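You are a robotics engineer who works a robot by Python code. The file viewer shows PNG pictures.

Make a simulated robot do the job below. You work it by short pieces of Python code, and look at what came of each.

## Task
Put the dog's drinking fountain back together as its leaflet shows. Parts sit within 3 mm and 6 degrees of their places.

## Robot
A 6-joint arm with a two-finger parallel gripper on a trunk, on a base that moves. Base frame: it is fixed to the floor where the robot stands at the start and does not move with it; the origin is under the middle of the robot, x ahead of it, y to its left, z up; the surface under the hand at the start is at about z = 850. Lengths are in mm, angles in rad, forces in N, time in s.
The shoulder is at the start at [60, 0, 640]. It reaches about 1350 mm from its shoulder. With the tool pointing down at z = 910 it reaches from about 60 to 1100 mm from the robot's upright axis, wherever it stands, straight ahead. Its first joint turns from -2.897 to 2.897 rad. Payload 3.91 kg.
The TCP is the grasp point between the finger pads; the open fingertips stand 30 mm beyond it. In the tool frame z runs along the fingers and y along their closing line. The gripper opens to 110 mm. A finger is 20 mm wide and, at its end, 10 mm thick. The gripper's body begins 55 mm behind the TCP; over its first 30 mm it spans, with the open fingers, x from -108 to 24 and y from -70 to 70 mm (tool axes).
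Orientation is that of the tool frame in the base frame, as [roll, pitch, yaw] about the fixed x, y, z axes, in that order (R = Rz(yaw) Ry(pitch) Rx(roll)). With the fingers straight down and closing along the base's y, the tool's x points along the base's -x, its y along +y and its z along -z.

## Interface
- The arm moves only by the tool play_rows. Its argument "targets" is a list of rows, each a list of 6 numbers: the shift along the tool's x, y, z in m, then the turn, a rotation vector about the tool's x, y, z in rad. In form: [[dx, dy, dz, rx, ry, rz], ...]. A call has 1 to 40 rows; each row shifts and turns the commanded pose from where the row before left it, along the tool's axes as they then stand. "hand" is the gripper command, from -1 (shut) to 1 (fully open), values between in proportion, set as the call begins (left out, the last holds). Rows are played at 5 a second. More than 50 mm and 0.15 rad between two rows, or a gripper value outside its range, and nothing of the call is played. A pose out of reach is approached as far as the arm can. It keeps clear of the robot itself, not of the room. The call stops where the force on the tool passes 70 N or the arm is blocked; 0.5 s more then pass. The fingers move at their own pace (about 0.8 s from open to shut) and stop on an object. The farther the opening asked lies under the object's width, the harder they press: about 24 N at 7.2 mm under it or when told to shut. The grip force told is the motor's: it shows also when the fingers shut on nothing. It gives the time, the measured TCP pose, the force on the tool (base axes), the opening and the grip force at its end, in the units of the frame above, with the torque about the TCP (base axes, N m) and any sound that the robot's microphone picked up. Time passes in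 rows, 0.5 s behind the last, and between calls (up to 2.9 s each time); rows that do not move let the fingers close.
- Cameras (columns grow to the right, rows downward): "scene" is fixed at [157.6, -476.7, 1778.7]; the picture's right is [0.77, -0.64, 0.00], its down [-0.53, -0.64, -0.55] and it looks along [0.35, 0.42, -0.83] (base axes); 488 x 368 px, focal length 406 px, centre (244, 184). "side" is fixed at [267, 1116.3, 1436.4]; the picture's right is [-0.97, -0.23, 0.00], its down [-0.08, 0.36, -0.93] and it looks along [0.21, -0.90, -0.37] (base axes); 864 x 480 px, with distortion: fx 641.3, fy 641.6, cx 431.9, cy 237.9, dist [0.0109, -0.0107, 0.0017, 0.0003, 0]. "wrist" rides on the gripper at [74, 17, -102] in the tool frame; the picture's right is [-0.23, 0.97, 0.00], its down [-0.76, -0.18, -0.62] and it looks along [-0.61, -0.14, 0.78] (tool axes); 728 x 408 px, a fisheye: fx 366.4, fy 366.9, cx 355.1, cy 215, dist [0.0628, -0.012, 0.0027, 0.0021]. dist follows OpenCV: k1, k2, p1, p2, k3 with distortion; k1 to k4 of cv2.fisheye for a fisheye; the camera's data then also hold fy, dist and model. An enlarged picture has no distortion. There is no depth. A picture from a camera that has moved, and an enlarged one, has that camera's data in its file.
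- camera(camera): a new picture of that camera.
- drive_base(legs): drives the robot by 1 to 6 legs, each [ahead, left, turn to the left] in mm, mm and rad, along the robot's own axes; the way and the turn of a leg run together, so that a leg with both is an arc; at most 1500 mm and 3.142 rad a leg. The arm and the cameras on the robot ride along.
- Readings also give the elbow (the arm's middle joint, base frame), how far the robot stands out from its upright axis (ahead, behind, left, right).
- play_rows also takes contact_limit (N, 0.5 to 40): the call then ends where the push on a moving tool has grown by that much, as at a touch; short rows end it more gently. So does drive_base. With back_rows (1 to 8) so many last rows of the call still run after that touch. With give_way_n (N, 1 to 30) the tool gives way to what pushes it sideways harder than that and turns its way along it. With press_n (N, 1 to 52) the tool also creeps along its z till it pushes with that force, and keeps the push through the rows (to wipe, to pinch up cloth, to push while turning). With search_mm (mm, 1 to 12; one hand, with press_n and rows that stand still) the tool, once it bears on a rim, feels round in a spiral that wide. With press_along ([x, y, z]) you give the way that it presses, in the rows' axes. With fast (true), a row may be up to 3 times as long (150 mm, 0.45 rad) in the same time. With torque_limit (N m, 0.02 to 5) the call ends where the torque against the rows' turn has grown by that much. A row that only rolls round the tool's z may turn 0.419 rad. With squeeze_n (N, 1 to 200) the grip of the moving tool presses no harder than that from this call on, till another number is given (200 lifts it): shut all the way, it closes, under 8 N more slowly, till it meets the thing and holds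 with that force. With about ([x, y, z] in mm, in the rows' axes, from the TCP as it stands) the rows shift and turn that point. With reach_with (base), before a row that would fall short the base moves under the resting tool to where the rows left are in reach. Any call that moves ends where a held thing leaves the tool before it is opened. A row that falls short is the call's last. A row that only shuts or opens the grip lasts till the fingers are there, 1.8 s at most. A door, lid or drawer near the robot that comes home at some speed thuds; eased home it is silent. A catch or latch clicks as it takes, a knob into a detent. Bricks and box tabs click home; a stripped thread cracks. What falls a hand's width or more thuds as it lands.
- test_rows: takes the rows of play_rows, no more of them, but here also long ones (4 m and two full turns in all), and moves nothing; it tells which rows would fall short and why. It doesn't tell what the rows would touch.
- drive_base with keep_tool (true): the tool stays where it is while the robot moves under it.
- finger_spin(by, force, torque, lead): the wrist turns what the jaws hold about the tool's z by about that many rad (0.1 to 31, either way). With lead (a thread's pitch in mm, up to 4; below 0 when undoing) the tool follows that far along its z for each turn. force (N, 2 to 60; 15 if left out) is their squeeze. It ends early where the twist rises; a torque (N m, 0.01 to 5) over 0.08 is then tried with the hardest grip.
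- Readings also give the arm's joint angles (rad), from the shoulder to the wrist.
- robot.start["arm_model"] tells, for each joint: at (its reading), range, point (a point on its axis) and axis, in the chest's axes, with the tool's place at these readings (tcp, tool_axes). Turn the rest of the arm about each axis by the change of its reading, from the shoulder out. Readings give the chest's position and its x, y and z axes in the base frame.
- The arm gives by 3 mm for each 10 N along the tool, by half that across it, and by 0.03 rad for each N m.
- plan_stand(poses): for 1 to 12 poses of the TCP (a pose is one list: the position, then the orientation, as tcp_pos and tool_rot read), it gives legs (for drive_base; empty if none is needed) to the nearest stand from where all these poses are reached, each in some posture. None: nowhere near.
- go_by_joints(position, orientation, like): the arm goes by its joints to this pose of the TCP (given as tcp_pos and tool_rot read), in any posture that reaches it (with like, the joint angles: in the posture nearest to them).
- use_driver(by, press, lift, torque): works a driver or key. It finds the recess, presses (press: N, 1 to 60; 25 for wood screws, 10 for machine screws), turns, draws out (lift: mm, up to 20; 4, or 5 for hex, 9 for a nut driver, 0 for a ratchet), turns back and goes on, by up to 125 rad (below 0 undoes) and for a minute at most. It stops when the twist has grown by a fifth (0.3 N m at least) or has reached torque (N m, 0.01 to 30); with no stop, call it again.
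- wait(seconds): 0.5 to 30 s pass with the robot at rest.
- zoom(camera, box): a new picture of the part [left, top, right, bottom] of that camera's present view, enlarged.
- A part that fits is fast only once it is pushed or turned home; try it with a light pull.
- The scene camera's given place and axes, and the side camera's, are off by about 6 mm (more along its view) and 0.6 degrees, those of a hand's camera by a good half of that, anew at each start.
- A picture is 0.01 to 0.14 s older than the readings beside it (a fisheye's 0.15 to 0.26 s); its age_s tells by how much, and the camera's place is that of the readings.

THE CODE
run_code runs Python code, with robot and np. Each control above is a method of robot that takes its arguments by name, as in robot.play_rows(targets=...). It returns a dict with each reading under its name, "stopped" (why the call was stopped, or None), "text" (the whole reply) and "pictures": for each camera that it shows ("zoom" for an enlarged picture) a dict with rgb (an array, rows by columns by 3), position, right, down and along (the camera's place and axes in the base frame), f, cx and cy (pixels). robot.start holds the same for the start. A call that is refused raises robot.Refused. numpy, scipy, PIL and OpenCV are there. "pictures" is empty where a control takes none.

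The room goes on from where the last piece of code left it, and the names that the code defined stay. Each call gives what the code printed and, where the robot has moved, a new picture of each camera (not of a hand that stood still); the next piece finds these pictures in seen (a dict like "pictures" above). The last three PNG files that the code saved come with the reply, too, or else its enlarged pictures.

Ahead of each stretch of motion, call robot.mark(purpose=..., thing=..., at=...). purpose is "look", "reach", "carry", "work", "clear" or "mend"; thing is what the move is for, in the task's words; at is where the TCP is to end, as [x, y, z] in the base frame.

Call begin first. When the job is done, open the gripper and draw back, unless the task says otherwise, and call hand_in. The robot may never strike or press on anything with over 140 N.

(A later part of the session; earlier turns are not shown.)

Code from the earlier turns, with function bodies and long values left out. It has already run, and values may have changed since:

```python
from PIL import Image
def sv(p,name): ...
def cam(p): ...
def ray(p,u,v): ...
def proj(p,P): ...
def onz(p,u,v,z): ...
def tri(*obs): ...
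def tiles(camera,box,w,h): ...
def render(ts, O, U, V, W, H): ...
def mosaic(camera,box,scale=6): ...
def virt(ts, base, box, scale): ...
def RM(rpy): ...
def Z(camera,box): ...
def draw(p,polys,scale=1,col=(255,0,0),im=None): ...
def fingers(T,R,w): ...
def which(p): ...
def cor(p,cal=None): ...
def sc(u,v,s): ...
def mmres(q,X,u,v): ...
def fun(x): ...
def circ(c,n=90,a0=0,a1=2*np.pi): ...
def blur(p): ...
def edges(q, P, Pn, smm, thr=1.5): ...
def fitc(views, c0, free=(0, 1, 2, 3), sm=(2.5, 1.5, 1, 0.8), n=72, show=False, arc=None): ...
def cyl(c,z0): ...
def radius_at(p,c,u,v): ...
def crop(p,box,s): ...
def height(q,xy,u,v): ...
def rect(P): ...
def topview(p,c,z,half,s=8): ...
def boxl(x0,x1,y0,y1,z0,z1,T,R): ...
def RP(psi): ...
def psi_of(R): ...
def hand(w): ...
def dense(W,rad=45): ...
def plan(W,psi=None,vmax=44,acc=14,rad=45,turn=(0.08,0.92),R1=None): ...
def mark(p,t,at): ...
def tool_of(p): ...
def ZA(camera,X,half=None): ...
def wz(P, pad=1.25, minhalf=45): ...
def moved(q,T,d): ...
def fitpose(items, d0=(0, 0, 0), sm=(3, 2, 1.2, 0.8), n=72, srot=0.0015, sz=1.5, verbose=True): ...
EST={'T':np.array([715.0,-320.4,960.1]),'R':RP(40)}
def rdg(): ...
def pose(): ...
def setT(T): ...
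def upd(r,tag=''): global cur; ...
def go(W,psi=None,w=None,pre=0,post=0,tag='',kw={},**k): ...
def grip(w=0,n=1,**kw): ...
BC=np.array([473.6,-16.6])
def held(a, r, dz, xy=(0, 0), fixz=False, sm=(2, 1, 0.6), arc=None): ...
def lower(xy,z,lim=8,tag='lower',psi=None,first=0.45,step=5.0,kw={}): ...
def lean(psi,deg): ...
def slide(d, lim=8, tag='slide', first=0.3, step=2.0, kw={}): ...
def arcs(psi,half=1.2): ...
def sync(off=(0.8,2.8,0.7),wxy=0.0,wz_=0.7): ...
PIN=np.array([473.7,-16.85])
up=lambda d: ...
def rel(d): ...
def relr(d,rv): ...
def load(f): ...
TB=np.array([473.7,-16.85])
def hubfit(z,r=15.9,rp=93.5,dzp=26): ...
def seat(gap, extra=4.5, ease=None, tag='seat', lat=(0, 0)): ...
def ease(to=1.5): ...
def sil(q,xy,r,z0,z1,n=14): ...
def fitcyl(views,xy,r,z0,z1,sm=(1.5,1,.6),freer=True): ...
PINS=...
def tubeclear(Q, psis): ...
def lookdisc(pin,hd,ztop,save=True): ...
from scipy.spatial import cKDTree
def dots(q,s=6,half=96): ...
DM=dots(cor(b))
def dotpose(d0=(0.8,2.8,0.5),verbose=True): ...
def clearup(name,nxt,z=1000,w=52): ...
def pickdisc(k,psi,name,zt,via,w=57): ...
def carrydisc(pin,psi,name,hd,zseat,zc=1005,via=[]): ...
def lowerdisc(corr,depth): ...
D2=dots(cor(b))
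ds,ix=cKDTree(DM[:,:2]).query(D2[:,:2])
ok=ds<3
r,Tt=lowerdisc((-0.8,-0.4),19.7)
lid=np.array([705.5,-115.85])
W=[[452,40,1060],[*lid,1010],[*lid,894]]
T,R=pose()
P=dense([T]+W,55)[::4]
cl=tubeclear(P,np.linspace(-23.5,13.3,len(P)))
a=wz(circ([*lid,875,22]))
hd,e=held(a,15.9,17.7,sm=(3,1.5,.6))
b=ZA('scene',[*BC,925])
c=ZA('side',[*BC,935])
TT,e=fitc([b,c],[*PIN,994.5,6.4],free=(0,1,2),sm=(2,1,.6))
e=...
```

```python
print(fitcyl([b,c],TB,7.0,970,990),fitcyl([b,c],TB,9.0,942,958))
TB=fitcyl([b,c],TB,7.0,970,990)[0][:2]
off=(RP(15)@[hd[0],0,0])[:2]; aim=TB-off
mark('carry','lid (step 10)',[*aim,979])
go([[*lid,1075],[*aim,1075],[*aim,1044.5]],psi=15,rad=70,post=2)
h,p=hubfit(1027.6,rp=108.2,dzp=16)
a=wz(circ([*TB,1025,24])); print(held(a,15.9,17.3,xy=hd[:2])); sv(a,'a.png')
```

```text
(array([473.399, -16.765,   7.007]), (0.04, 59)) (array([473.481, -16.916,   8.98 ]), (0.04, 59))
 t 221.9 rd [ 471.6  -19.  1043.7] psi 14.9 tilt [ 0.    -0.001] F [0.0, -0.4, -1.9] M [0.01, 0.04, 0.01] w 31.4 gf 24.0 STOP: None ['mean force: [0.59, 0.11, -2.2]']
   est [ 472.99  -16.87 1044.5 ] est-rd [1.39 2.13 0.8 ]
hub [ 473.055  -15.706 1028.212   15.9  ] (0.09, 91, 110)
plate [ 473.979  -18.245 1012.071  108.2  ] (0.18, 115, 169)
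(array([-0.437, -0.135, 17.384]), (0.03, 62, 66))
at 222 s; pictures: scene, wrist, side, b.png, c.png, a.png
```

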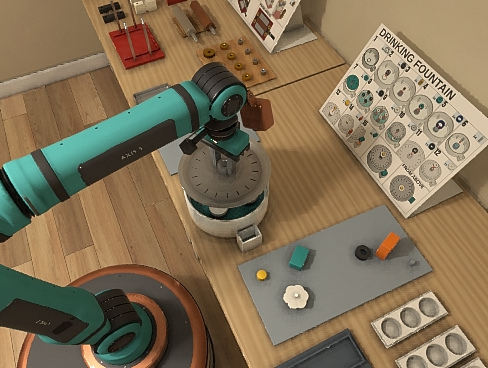

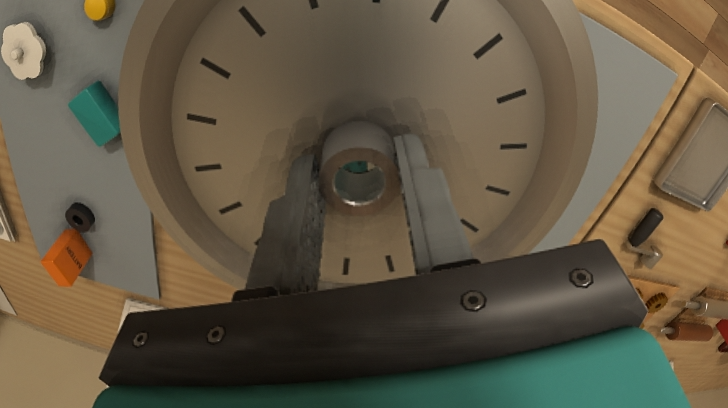

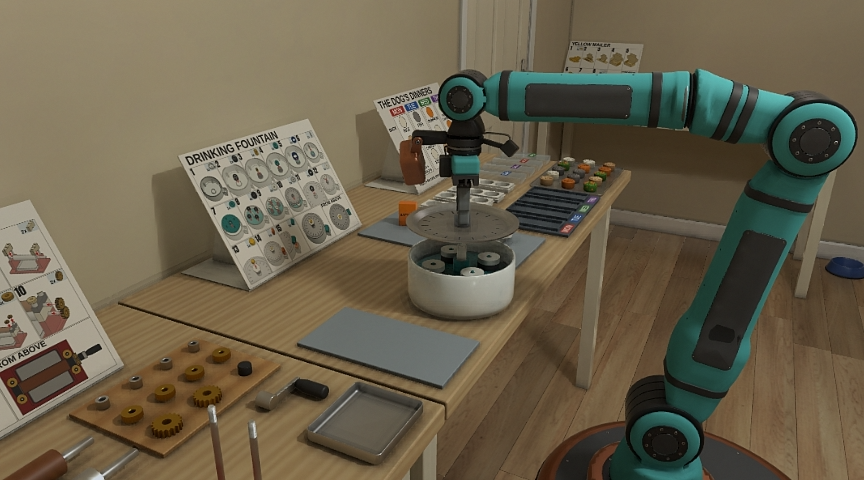

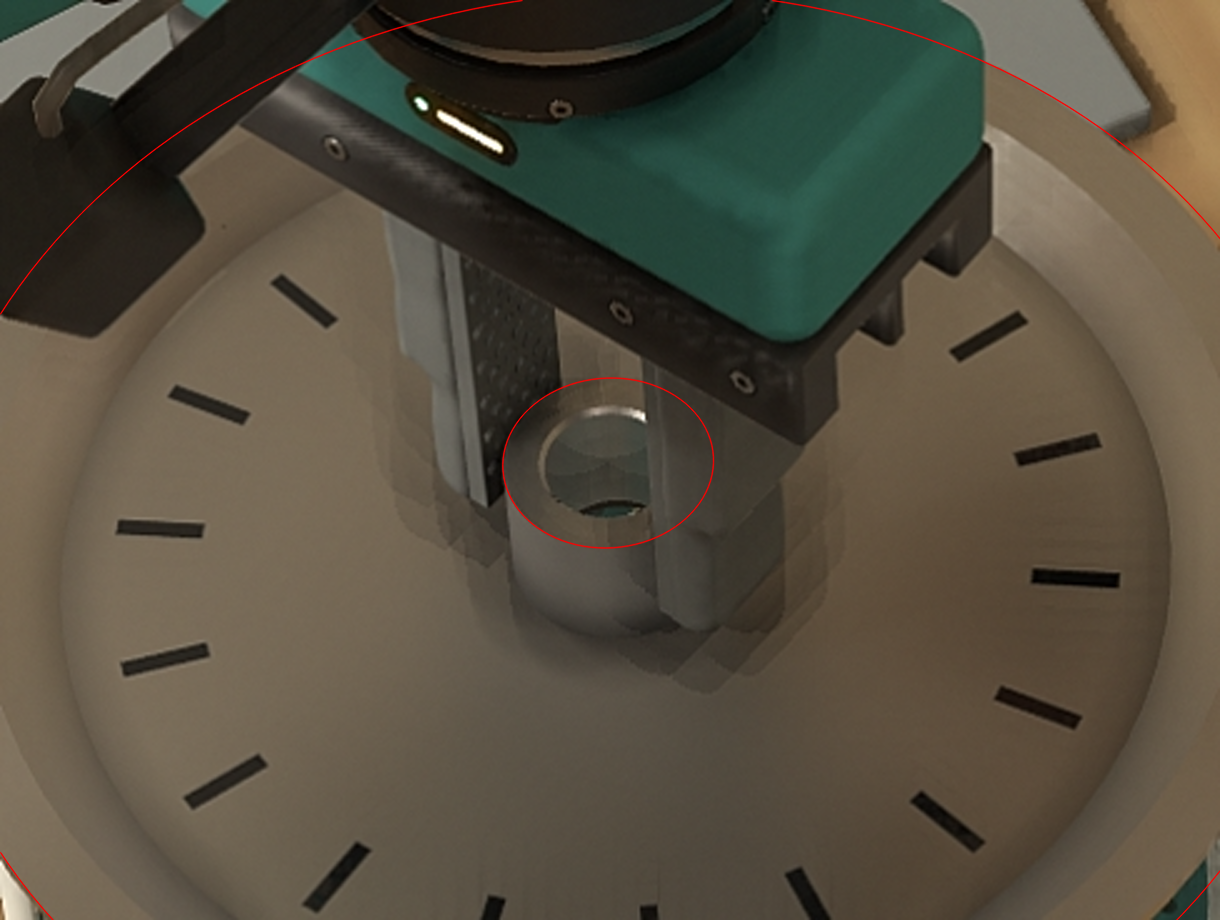

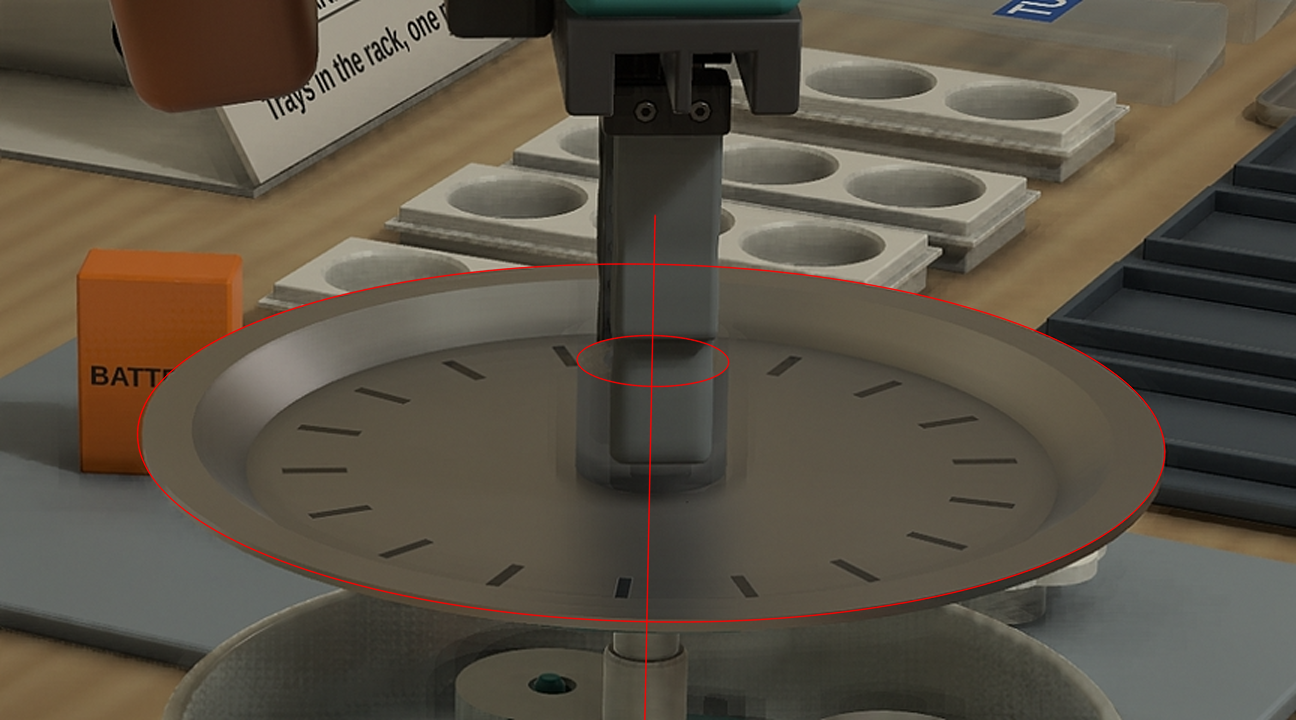

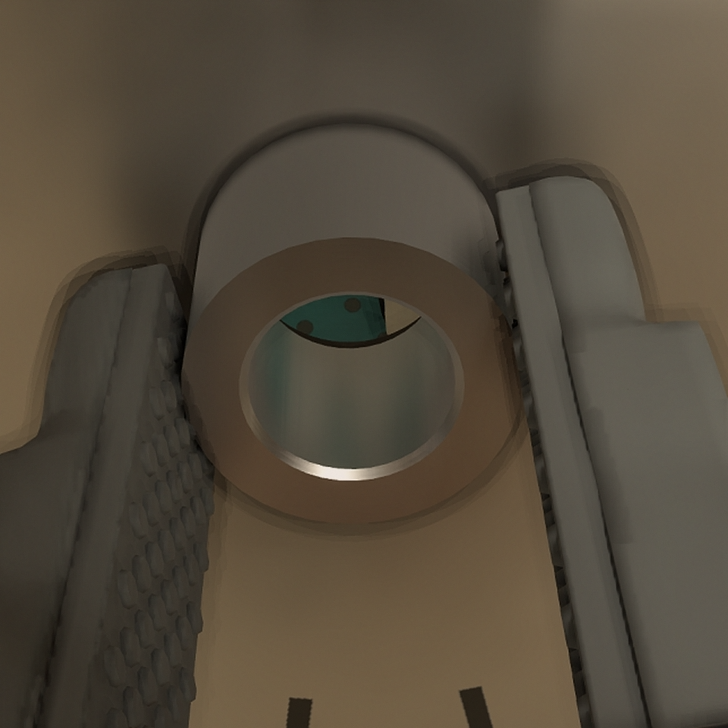

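```python
r=slide([0.3,-0.6,-34],lim=2.5,step=3)
h,p=hubfit(994.2,rp=108.2,dzp=16)
```

```text
slide t 224.9 rd [ 470.8  -19.3 1011.7] psi 14.9 tilt [ 0.    -0.001] F [0.3, 0.6, -1.8] M [-0.02, 0.02, 0.0] w 31.4 gf 23.3 STOP: None []
   est [ 473.29  -17.47 1010.5 ]
hub [473.326 -16.5   994.176  15.9  ] (0.15, 86, 112)
plate [474.042 -15.913 979.06  108.2  ] (0.17, 112, 168)
at 225 s; pictures: scene, wrist, side, b.png, c.png
```

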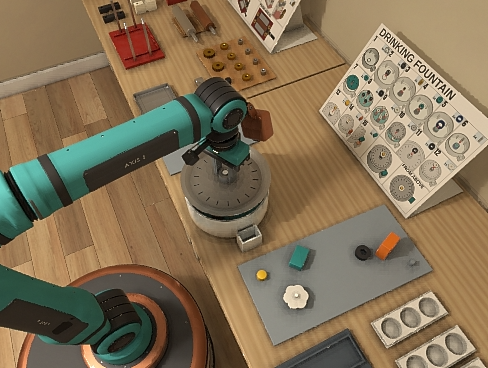

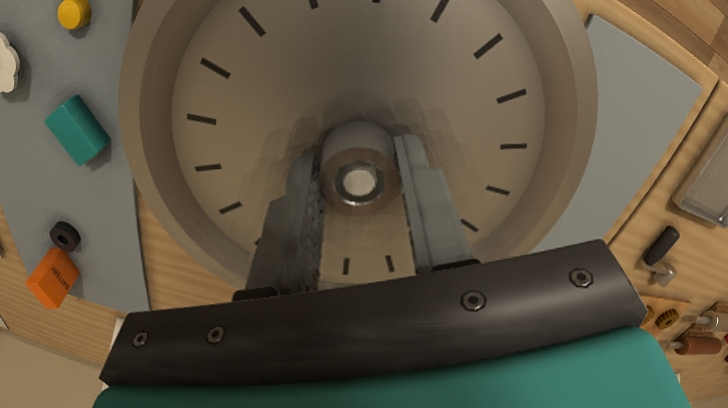

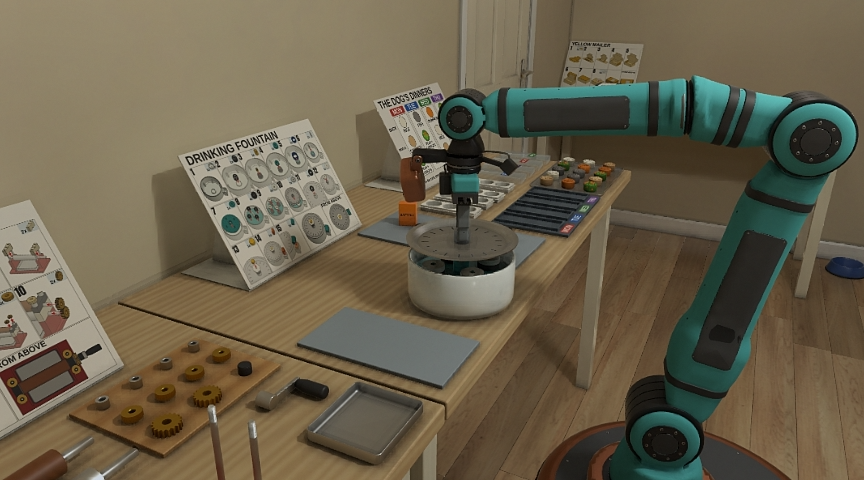

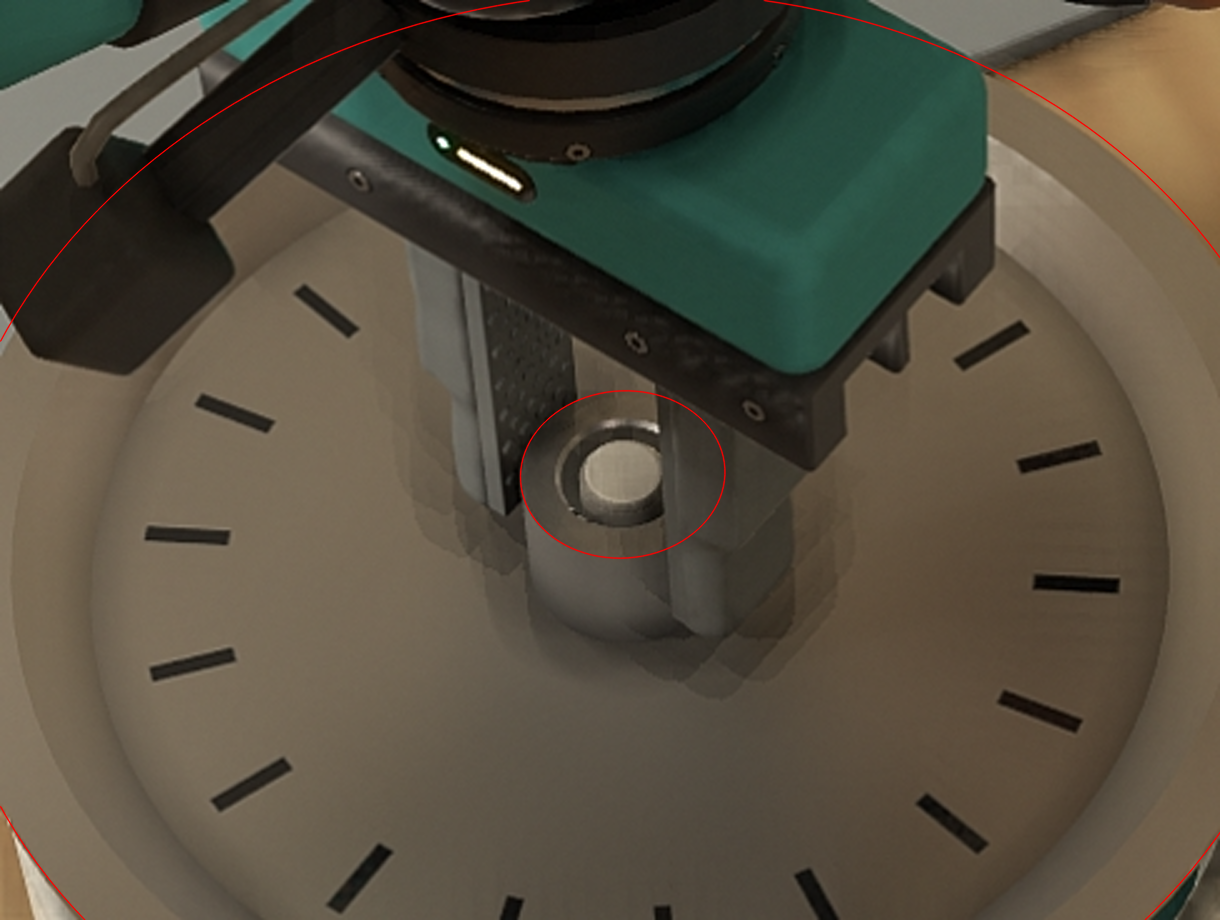

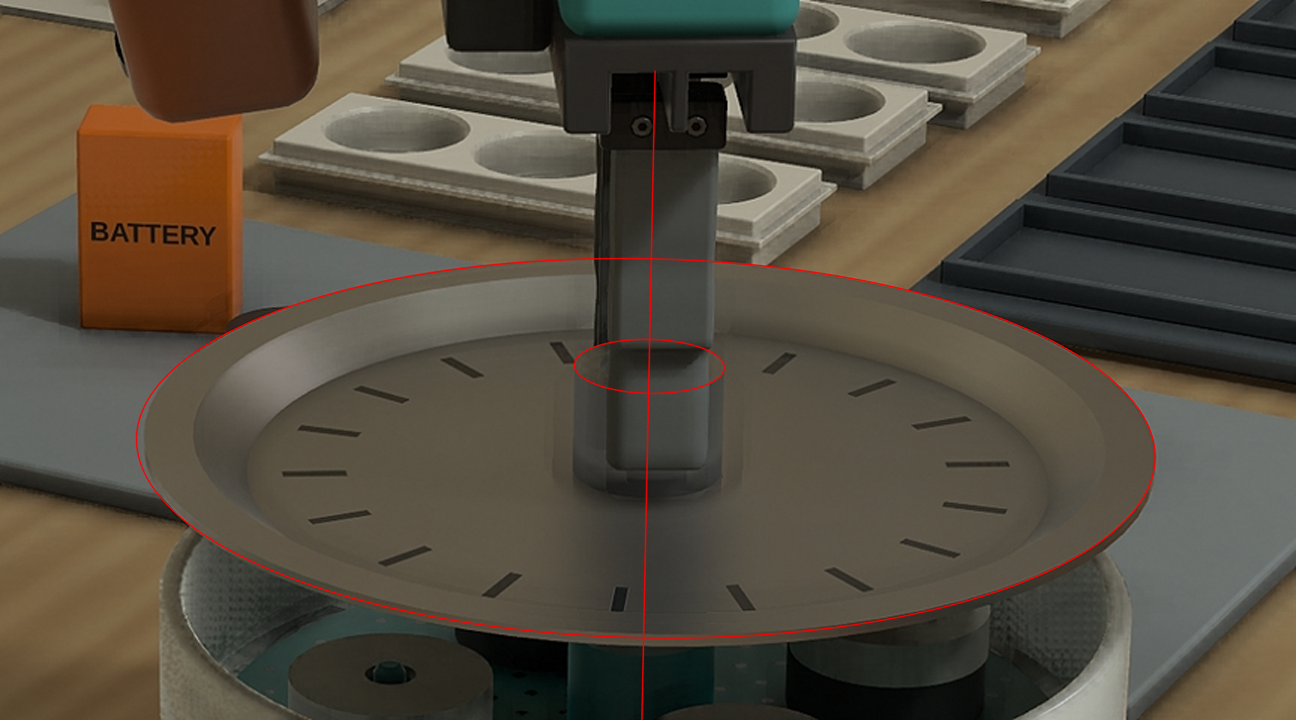

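```python
a=wz(circ([*TB,994.2,22]))
hb,e1=held(a,15.9,17.3); print('hub',hb,e1)
hb2,e1=held(a,15.9,17.0,fixz=True); print('hub fix',hb2,e1)
tt,e2=held(a,6.39,16.6,fixz=True); print('tube top',tt,e2)
T,R=tool_of(a)
print('diff base',R@(tt-hb2))
Image.fromarray(draw(cor(a),[circ([*(T+R@hb2),15.9]),circ([*(T+R@tt),6.39])],1.5)).save('a.png')
```

```text
hub [-0.427 -0.128 17.352] (0.02, 62, 68)
hub fix [-0.207 -0.083 17.   ] (0.06, 63, 67)
tube top [ 0.732  0.413 16.6  ] (0.13, 60, 70)
diff base [-1.035  0.24   0.4  ]
at 225 s; pictures: a.png
```

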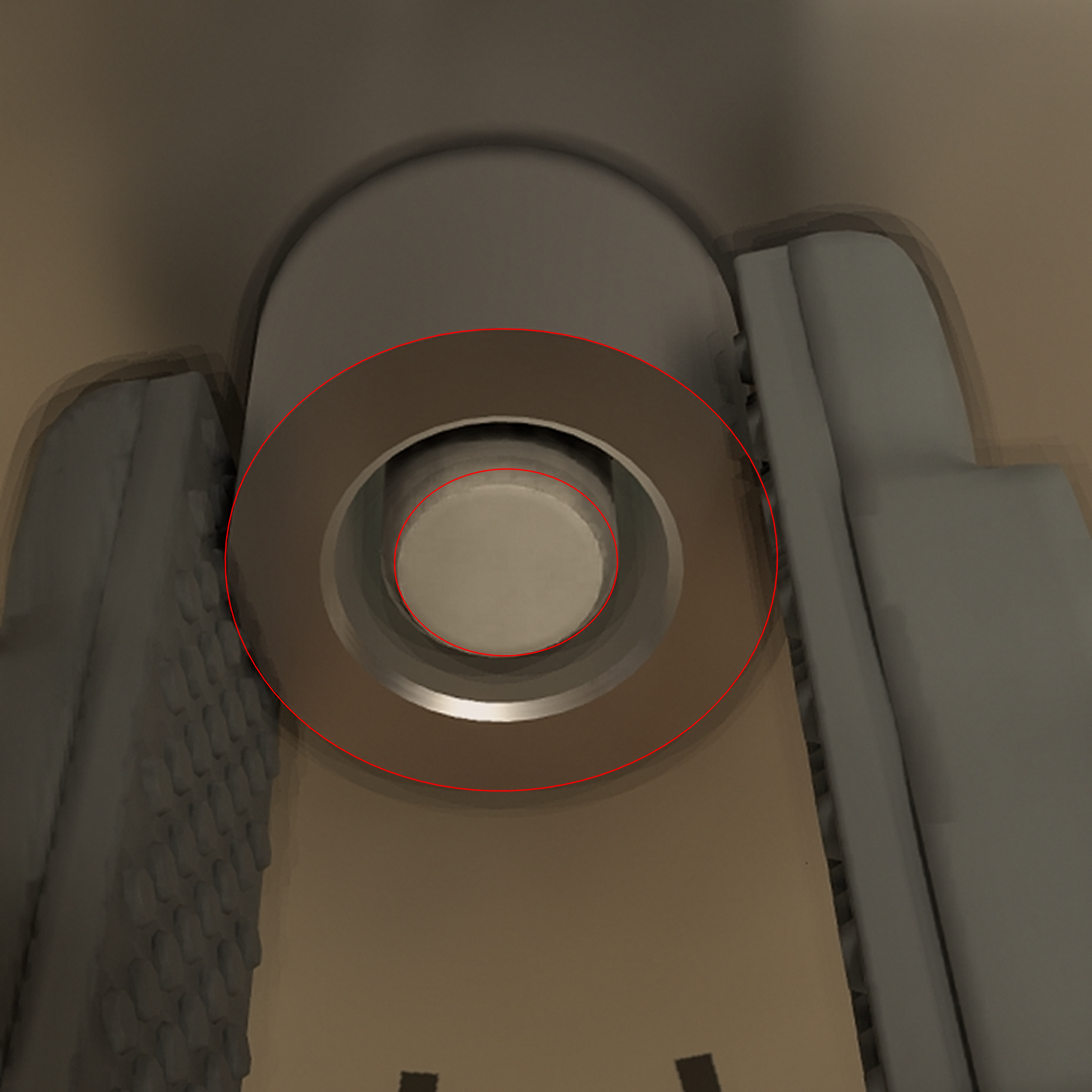

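```python
r=slide([0.05,-0.2,-35],lim=3.5,step=2.5)
h,p=hubfit(EST['T'][2]-16.4,rp=108.2,dzp=16)
```

```text
slide t 228.6 rd [470.9 -19.1 976.7] psi 14.9 tilt [ 0.    -0.001] F [0.7, -0.2, -1.3] M [-0.02, -0.01, 0.0] w 31.4 gf 24.3 STOP: stopped in row 14: the force on the tool changed by as much as was asked; the commanded pose now lies on the row's line, as far along as the tool got ["stopped in row 14: the force on the tool changed by as much as was asked; the commanded pose now lies on the row's line, as far along as the tool got"]
   est [473.34 -17.67 975.5 ]
hub [473.13  -16.652 961.341  15.9  ] (0.1, 72, 103)
plate [473.495 -16.591 945.913 108.2  ] (0.28, 103, 177)
at 229 s; pictures: scene, wrist, side, b.png, c.png
```

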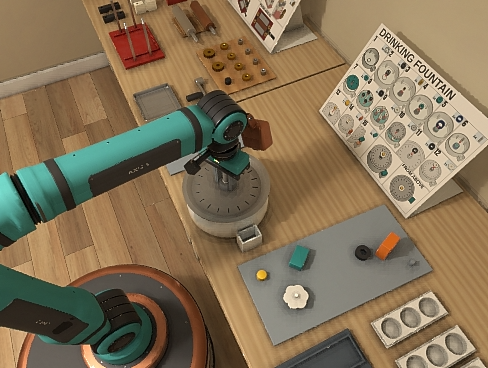

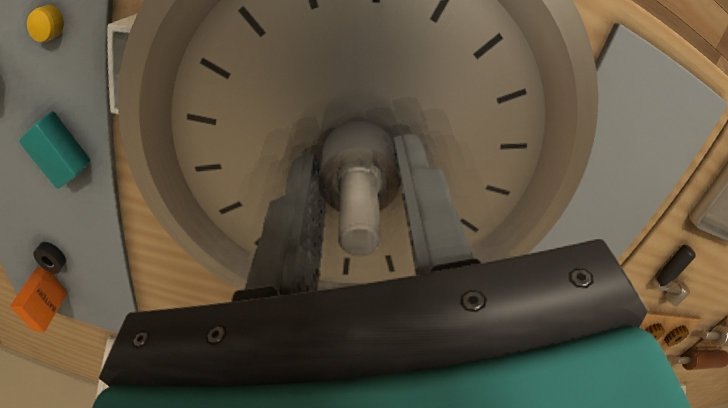

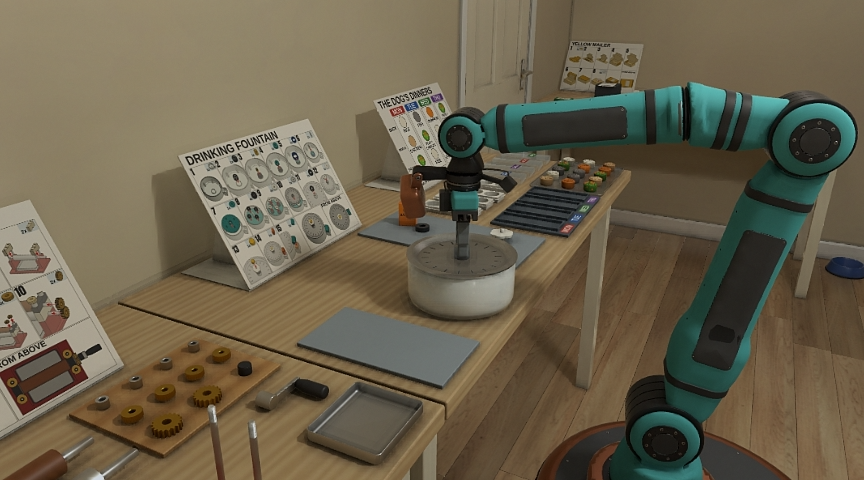

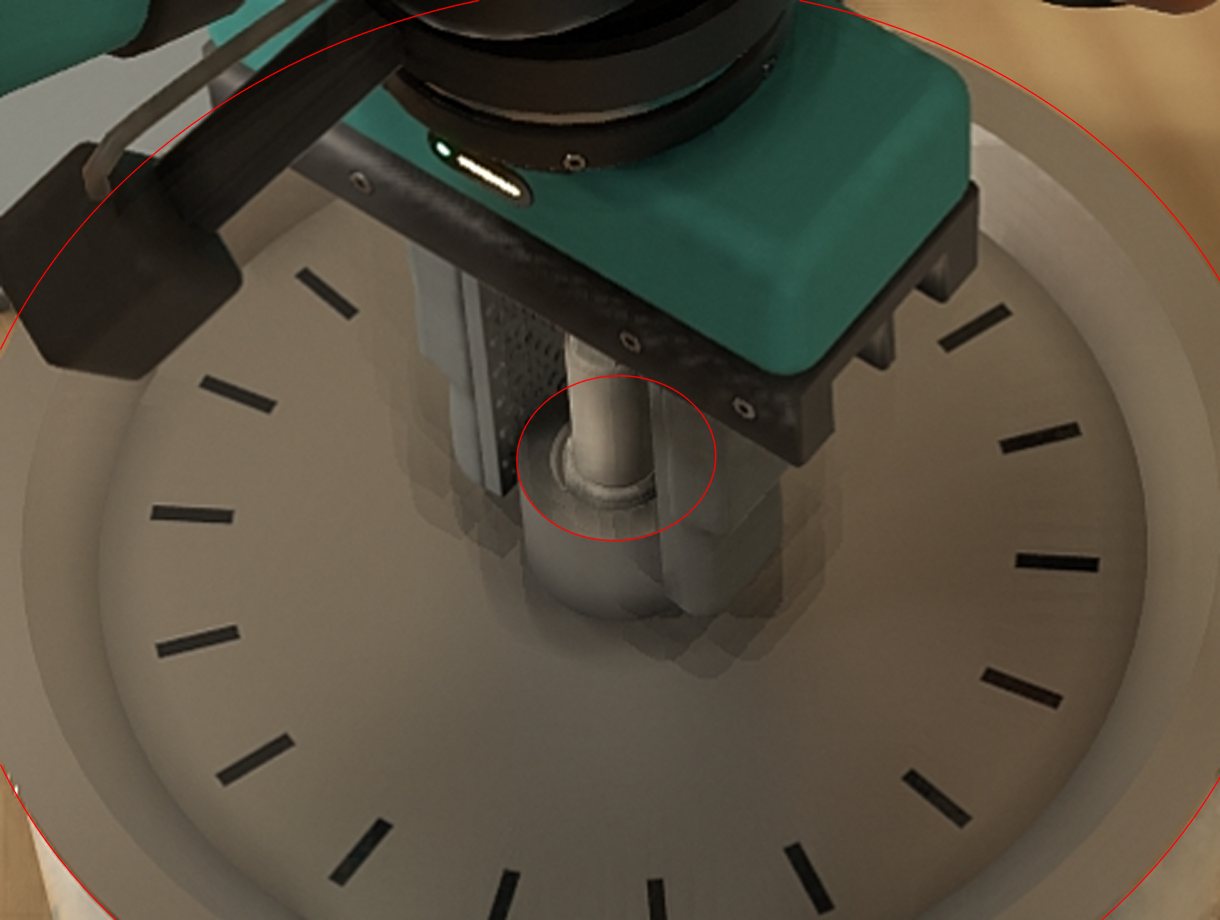

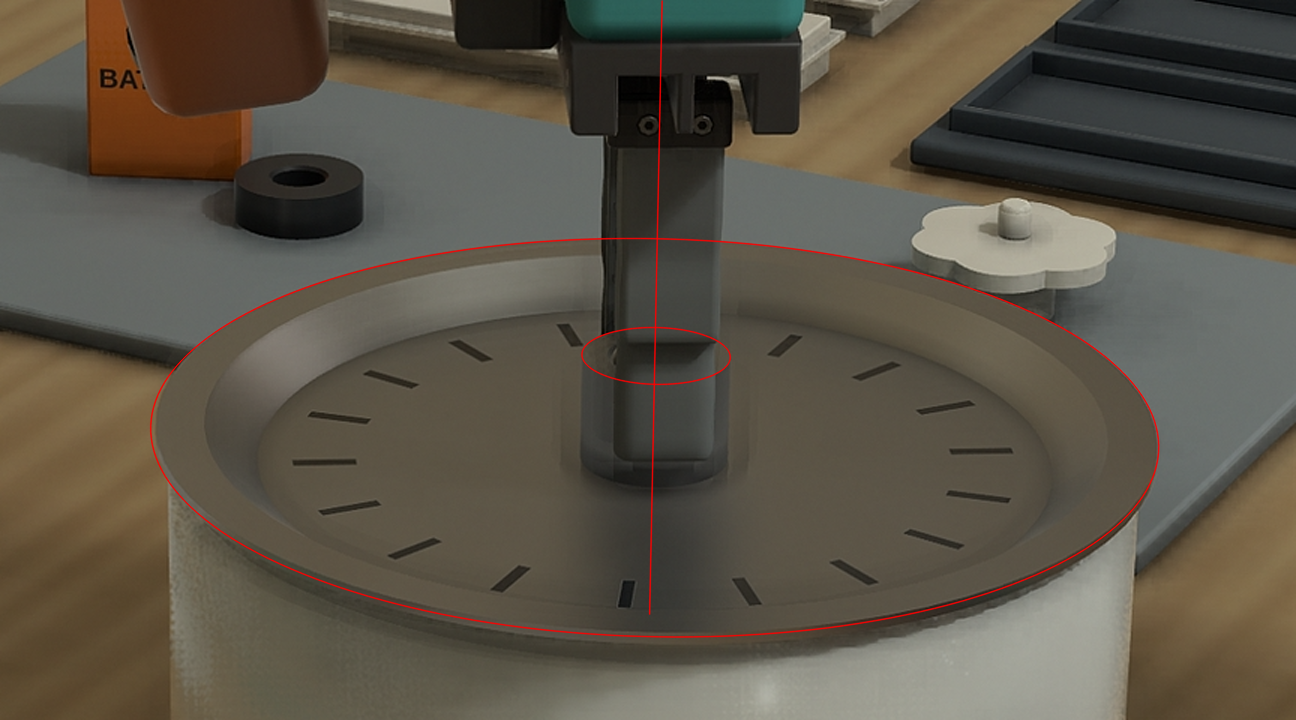

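```python
setT([473.3,-17.6,977.6])
r=seat(0.5,4.0,lat=(0.15,0.0))
ease(0.5)
h,p=hubfit(961,rp=108.2,dzp=16)
```

```text
seat t 229.6 rd [472.2 -19.8 976.9] psi 14.7 tilt [0.002 0.001] F [1.1, 1.2, 9.7] M [0.03, 0.02, -0.06] w 31.4 gf 23.7 STOP: None ['mean force: [1.87, 0.54, 9.86]']
ease t 230.2 rd [472.2 -19.8 976.9] psi 14.7 tilt [0.002 0.001] F [0.0, 1.1, 2.2] M [-0.03, -0.01, 0.04] w 31.4 gf 23.8 STOP: None []
hub [473.63  -16.679 961.251  15.9  ] (0.13, 73, 104)
plate [474.175 -16.596 945.719 108.2  ] (0.26, 104, 183)
at 230 s; pictures: scene, wrist, side, b.png, c.png
```

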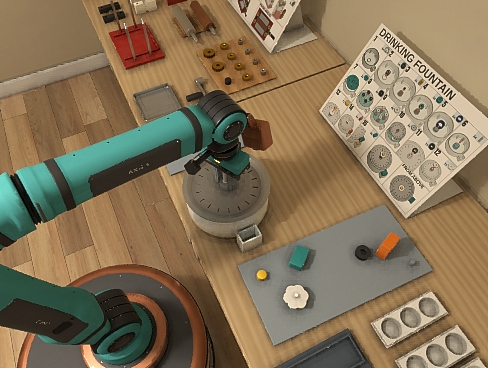

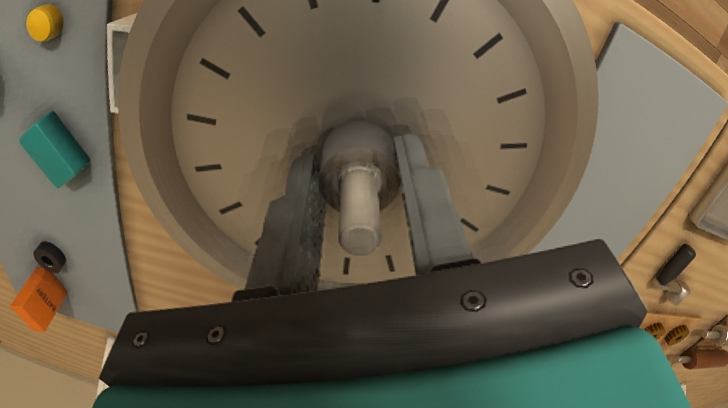

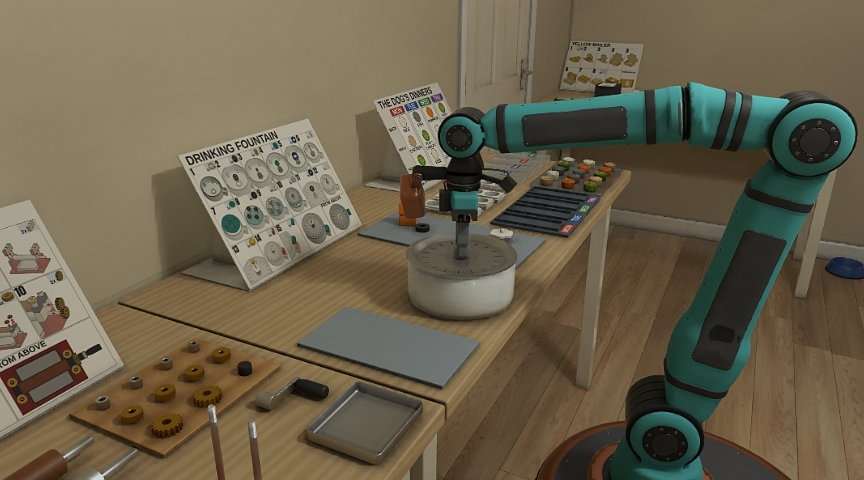

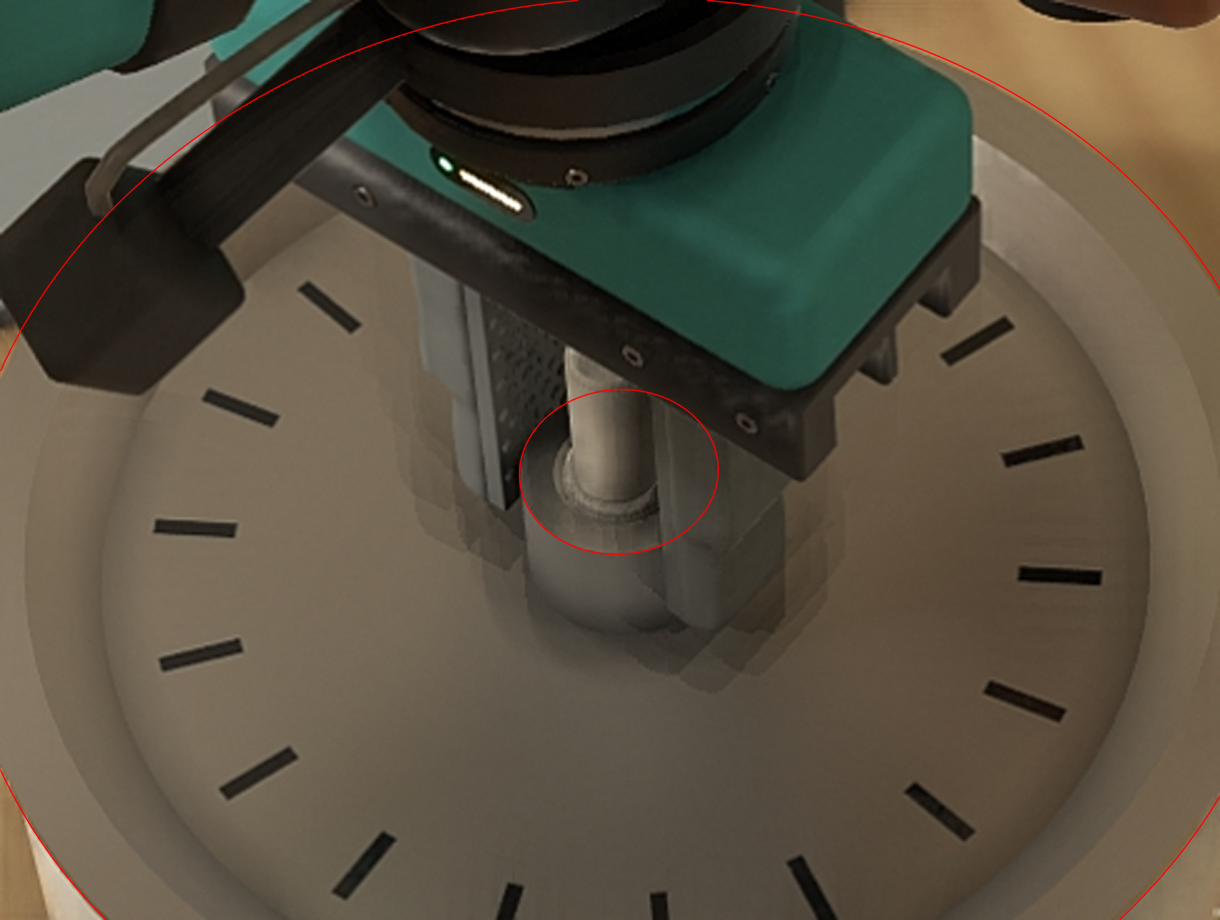

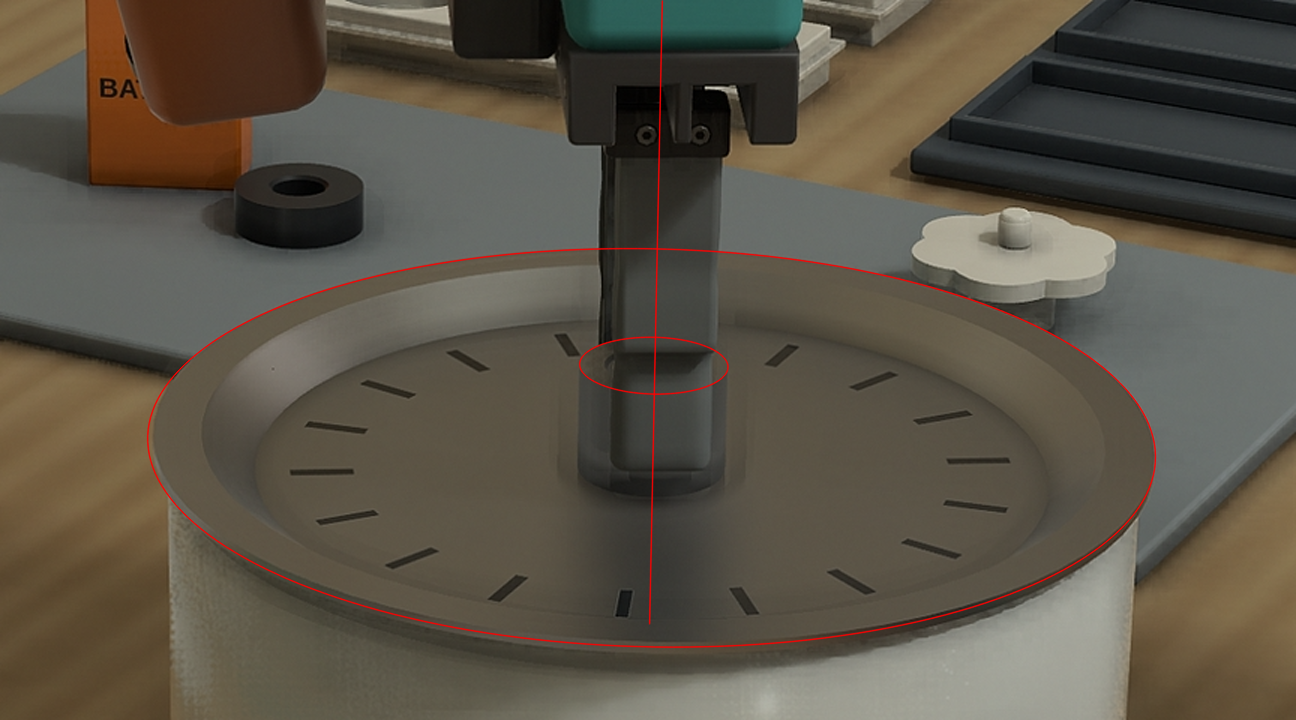

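```python
setT([473.6,-17.4,977.6])
RG=np.array([632.75,-339.35])
clearup('steel lid',RG,z=1045,w=54)
LID=hubfit(961,rp=108.2,dzp=16)
mark('reach','black ring',[*RG,889.7])
go([[*(TB+(RG-TB)*0.35),1050],[*RG,975],[*RG,889.7]],psi=15,post=1)
a=wz(circ([*RG,869.3,24]))
print(held(a,17.87,20.4)); sv(a,'a.png')
```

```text
t 232.7 rd [ 473.5  -22.  1042.5] psi 14.9 tilt [-0.001  0.   ] F [0.2, -0.6, 0.4] M [0.02, -0.03, 0.04] w 54.6 gf 0.1 STOP: None []
   est [ 475.82  -21.88 1045.  ] est-rd [2.32 0.12 2.5 ]
   sync diff [-0.89  2.79 -1.51]
hub [473.206 -16.871 961.233  15.9  ] (0.05, 110, 127)
plate [473.818 -17.41  945.507 108.2  ] (0.21, 116, 186)
 t 236.5 rd [ 632.2 -341.7  889.1] psi 14.9 tilt [-0.001  0.   ] F [0.0, -0.5, -0.7] M [0.0, 0.0, -0.04] w 54.6 gf 0.1 STOP: None []
   est [ 632.75 -339.35  889.7 ] est-rd [0.55 2.35 0.6 ]
(array([ 0.443, -0.206, 19.681]), (0.08, 67, 71))
at 237 s; pictures: scene, wrist, side, b.png, c.png, a.png
```

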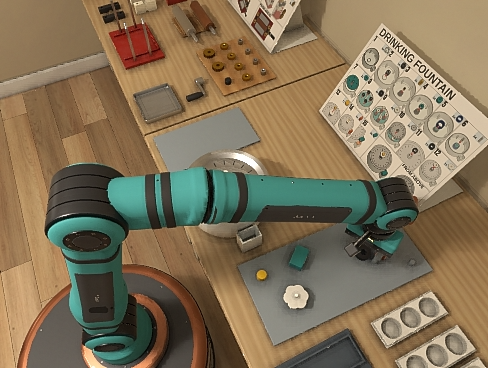

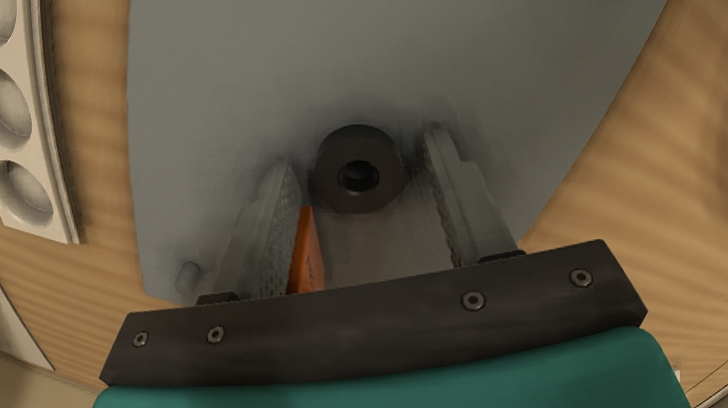

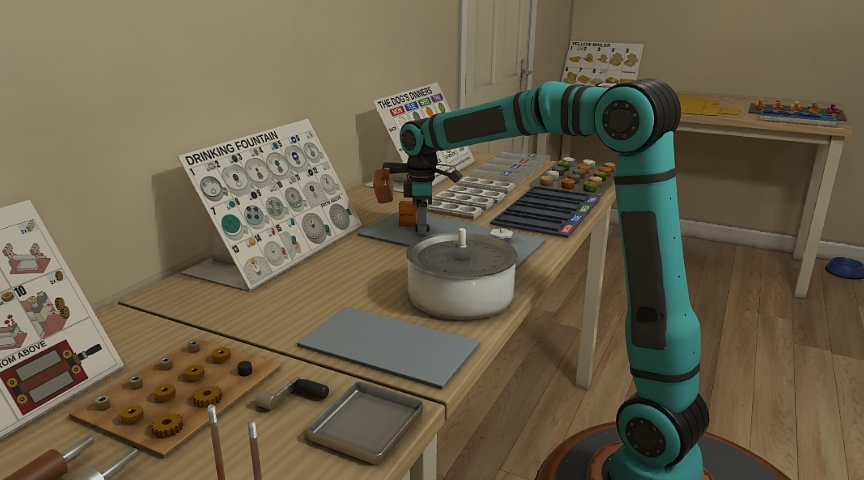

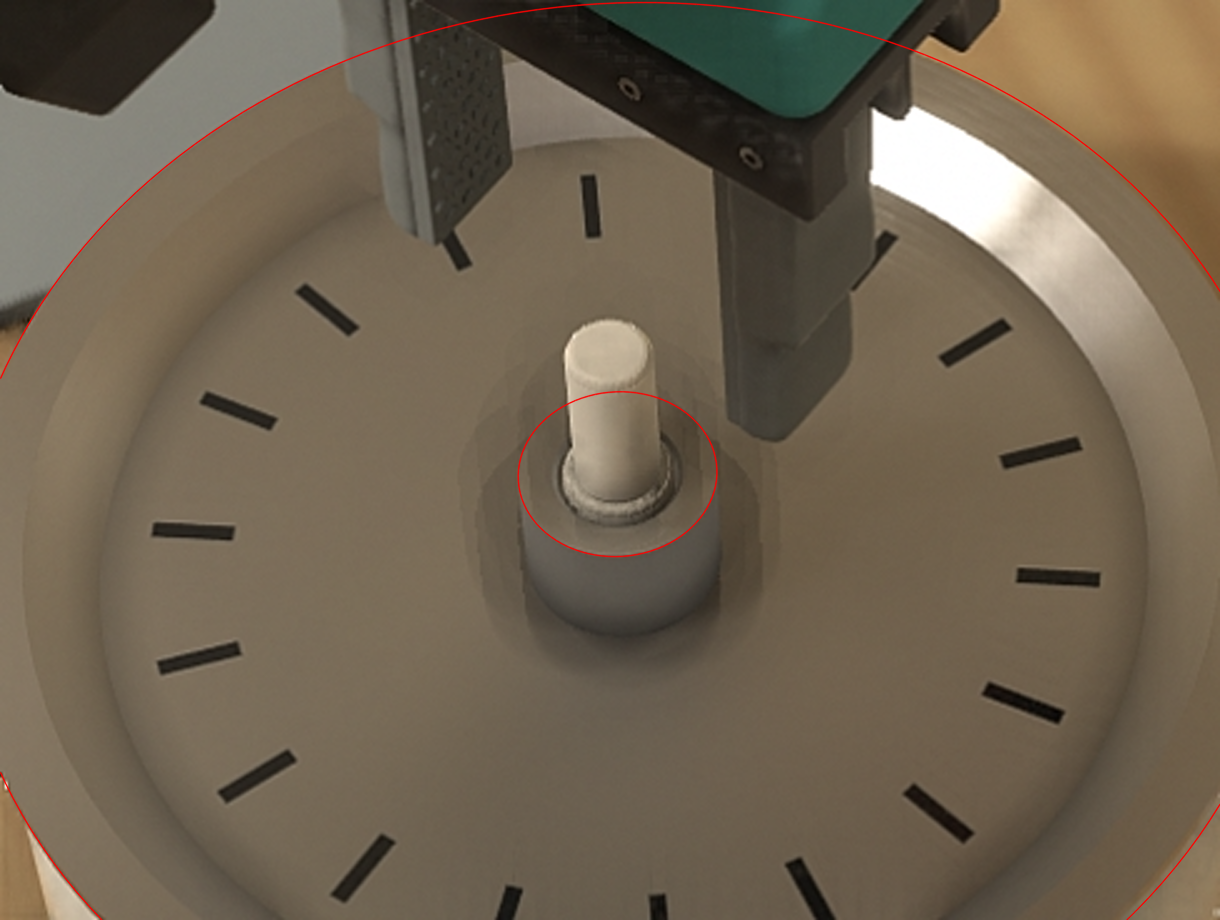

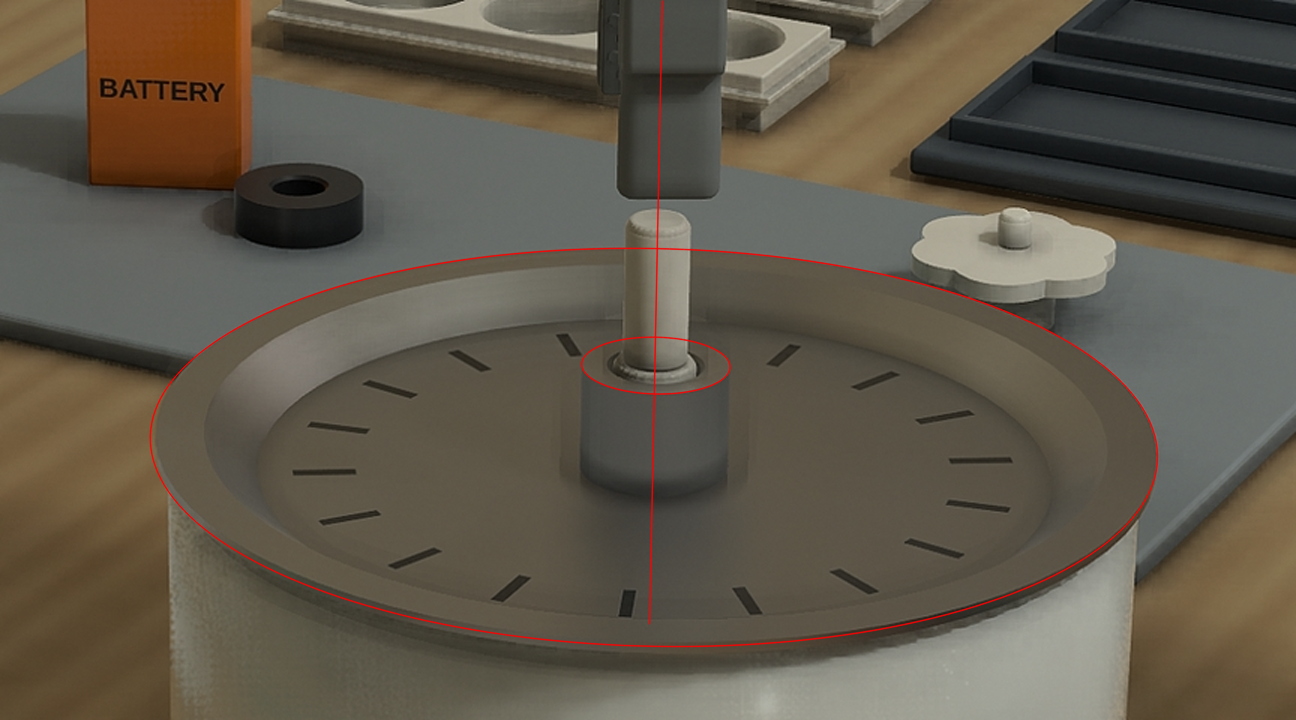

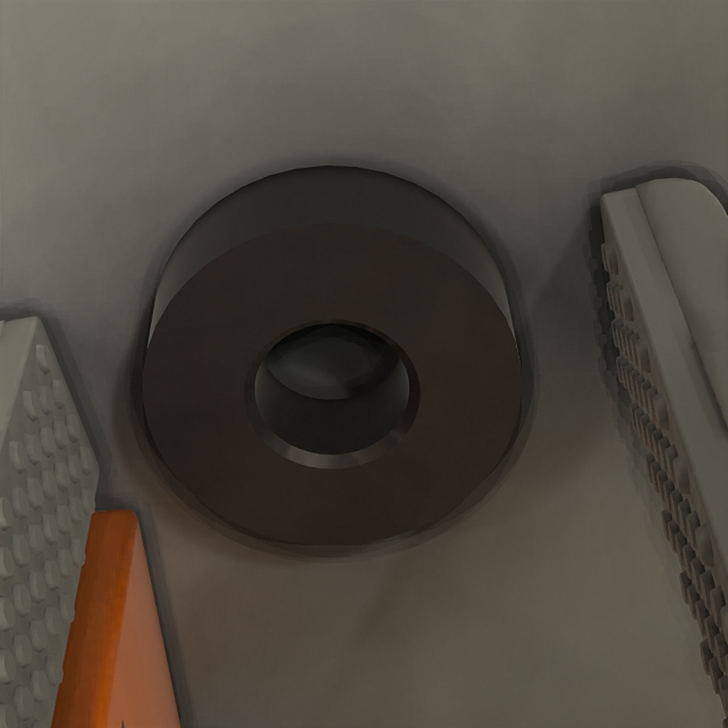

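```python
grip(0)
a=wz(circ([*RG,869.3,24])); ro,e=held(a,17.87,19.7); print('ring in tool',ro,e)
setT([*(RG-(RP(15)@ro)[:2]*np.array([1,1])),869.3+ro[2]-0.2]) if False else None
off=(RP(15)@ro)[:2]
tgt=[*(TB-off+[0,-0.6]),1033.5]
mark('carry','black ring',[*(TB-off),993.5])
go([[*RG,975],[*(TB+(RG-TB)*0.35),1052],[*tgt[:2],1050],tgt],psi=15,post=2,rad=60)
b=ZA('scene',[*TB,1000]); c=ZA('side',[*TB,1000])
a=wz(circ([*TB,1014,24])); ro,e=held(a,17.87,19.7); print('ring in tool',ro,e)
rg,e=fitc([b,c],[*TB,1014,17.87],free=(0,1,2)); print('ring',rg,e)
tb,e=fitcyl([b,c],TB,7.0,968,990); print('tube',tb,e)
Image.fromarray(draw(cor(b),[circ(rg),circ([*tb[:2],993,7])],2.5)).save('b.png'); Image.fromarray(draw(cor(c),[circ(rg),circ([*tb[:2],993,7])],1.5)).save('c.png'); sv(a,'a.png')
```

```text
grip t 237.3 rd [ 631.8 -341.4  889.5] psi 14.8 tilt [-0.001  0.001] F [-0.1, 0.5, 0.2] M [0.0, 0.0, -0.01] w 33.6 gf 24.0 STOP: None ['mean force: [-0.3, -0.06, -0.01]']
ring in tool [ 1.011  0.047 20.268] (0.1, 62, 69)
 t 241.3 rd [ 472.5  -18.9 1034.7] psi 14.8 tilt [-0.001 -0.001] F [-0.9, -0.5, 0.6] M [0.01, -0.01, -0.01] w 33.6 gf 24.4 STOP: None ['mean force: [0.21, 0.0, -0.09]']
   est [ 474.39  -17.15 1033.5 ] est-rd [ 1.89  1.75 -1.2 ]
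ring in tool [ 0.62  -0.091 21.038] (0.02, 63, 70)
ring [ 473.796  -15.779 1014.143   17.87 ] (0.1, 76, 100)
tube [473.268 -17.109   6.879] (0.12, 54)
at 241 s; pictures: scene, wrist, side, b.png, c.png, a.png
```

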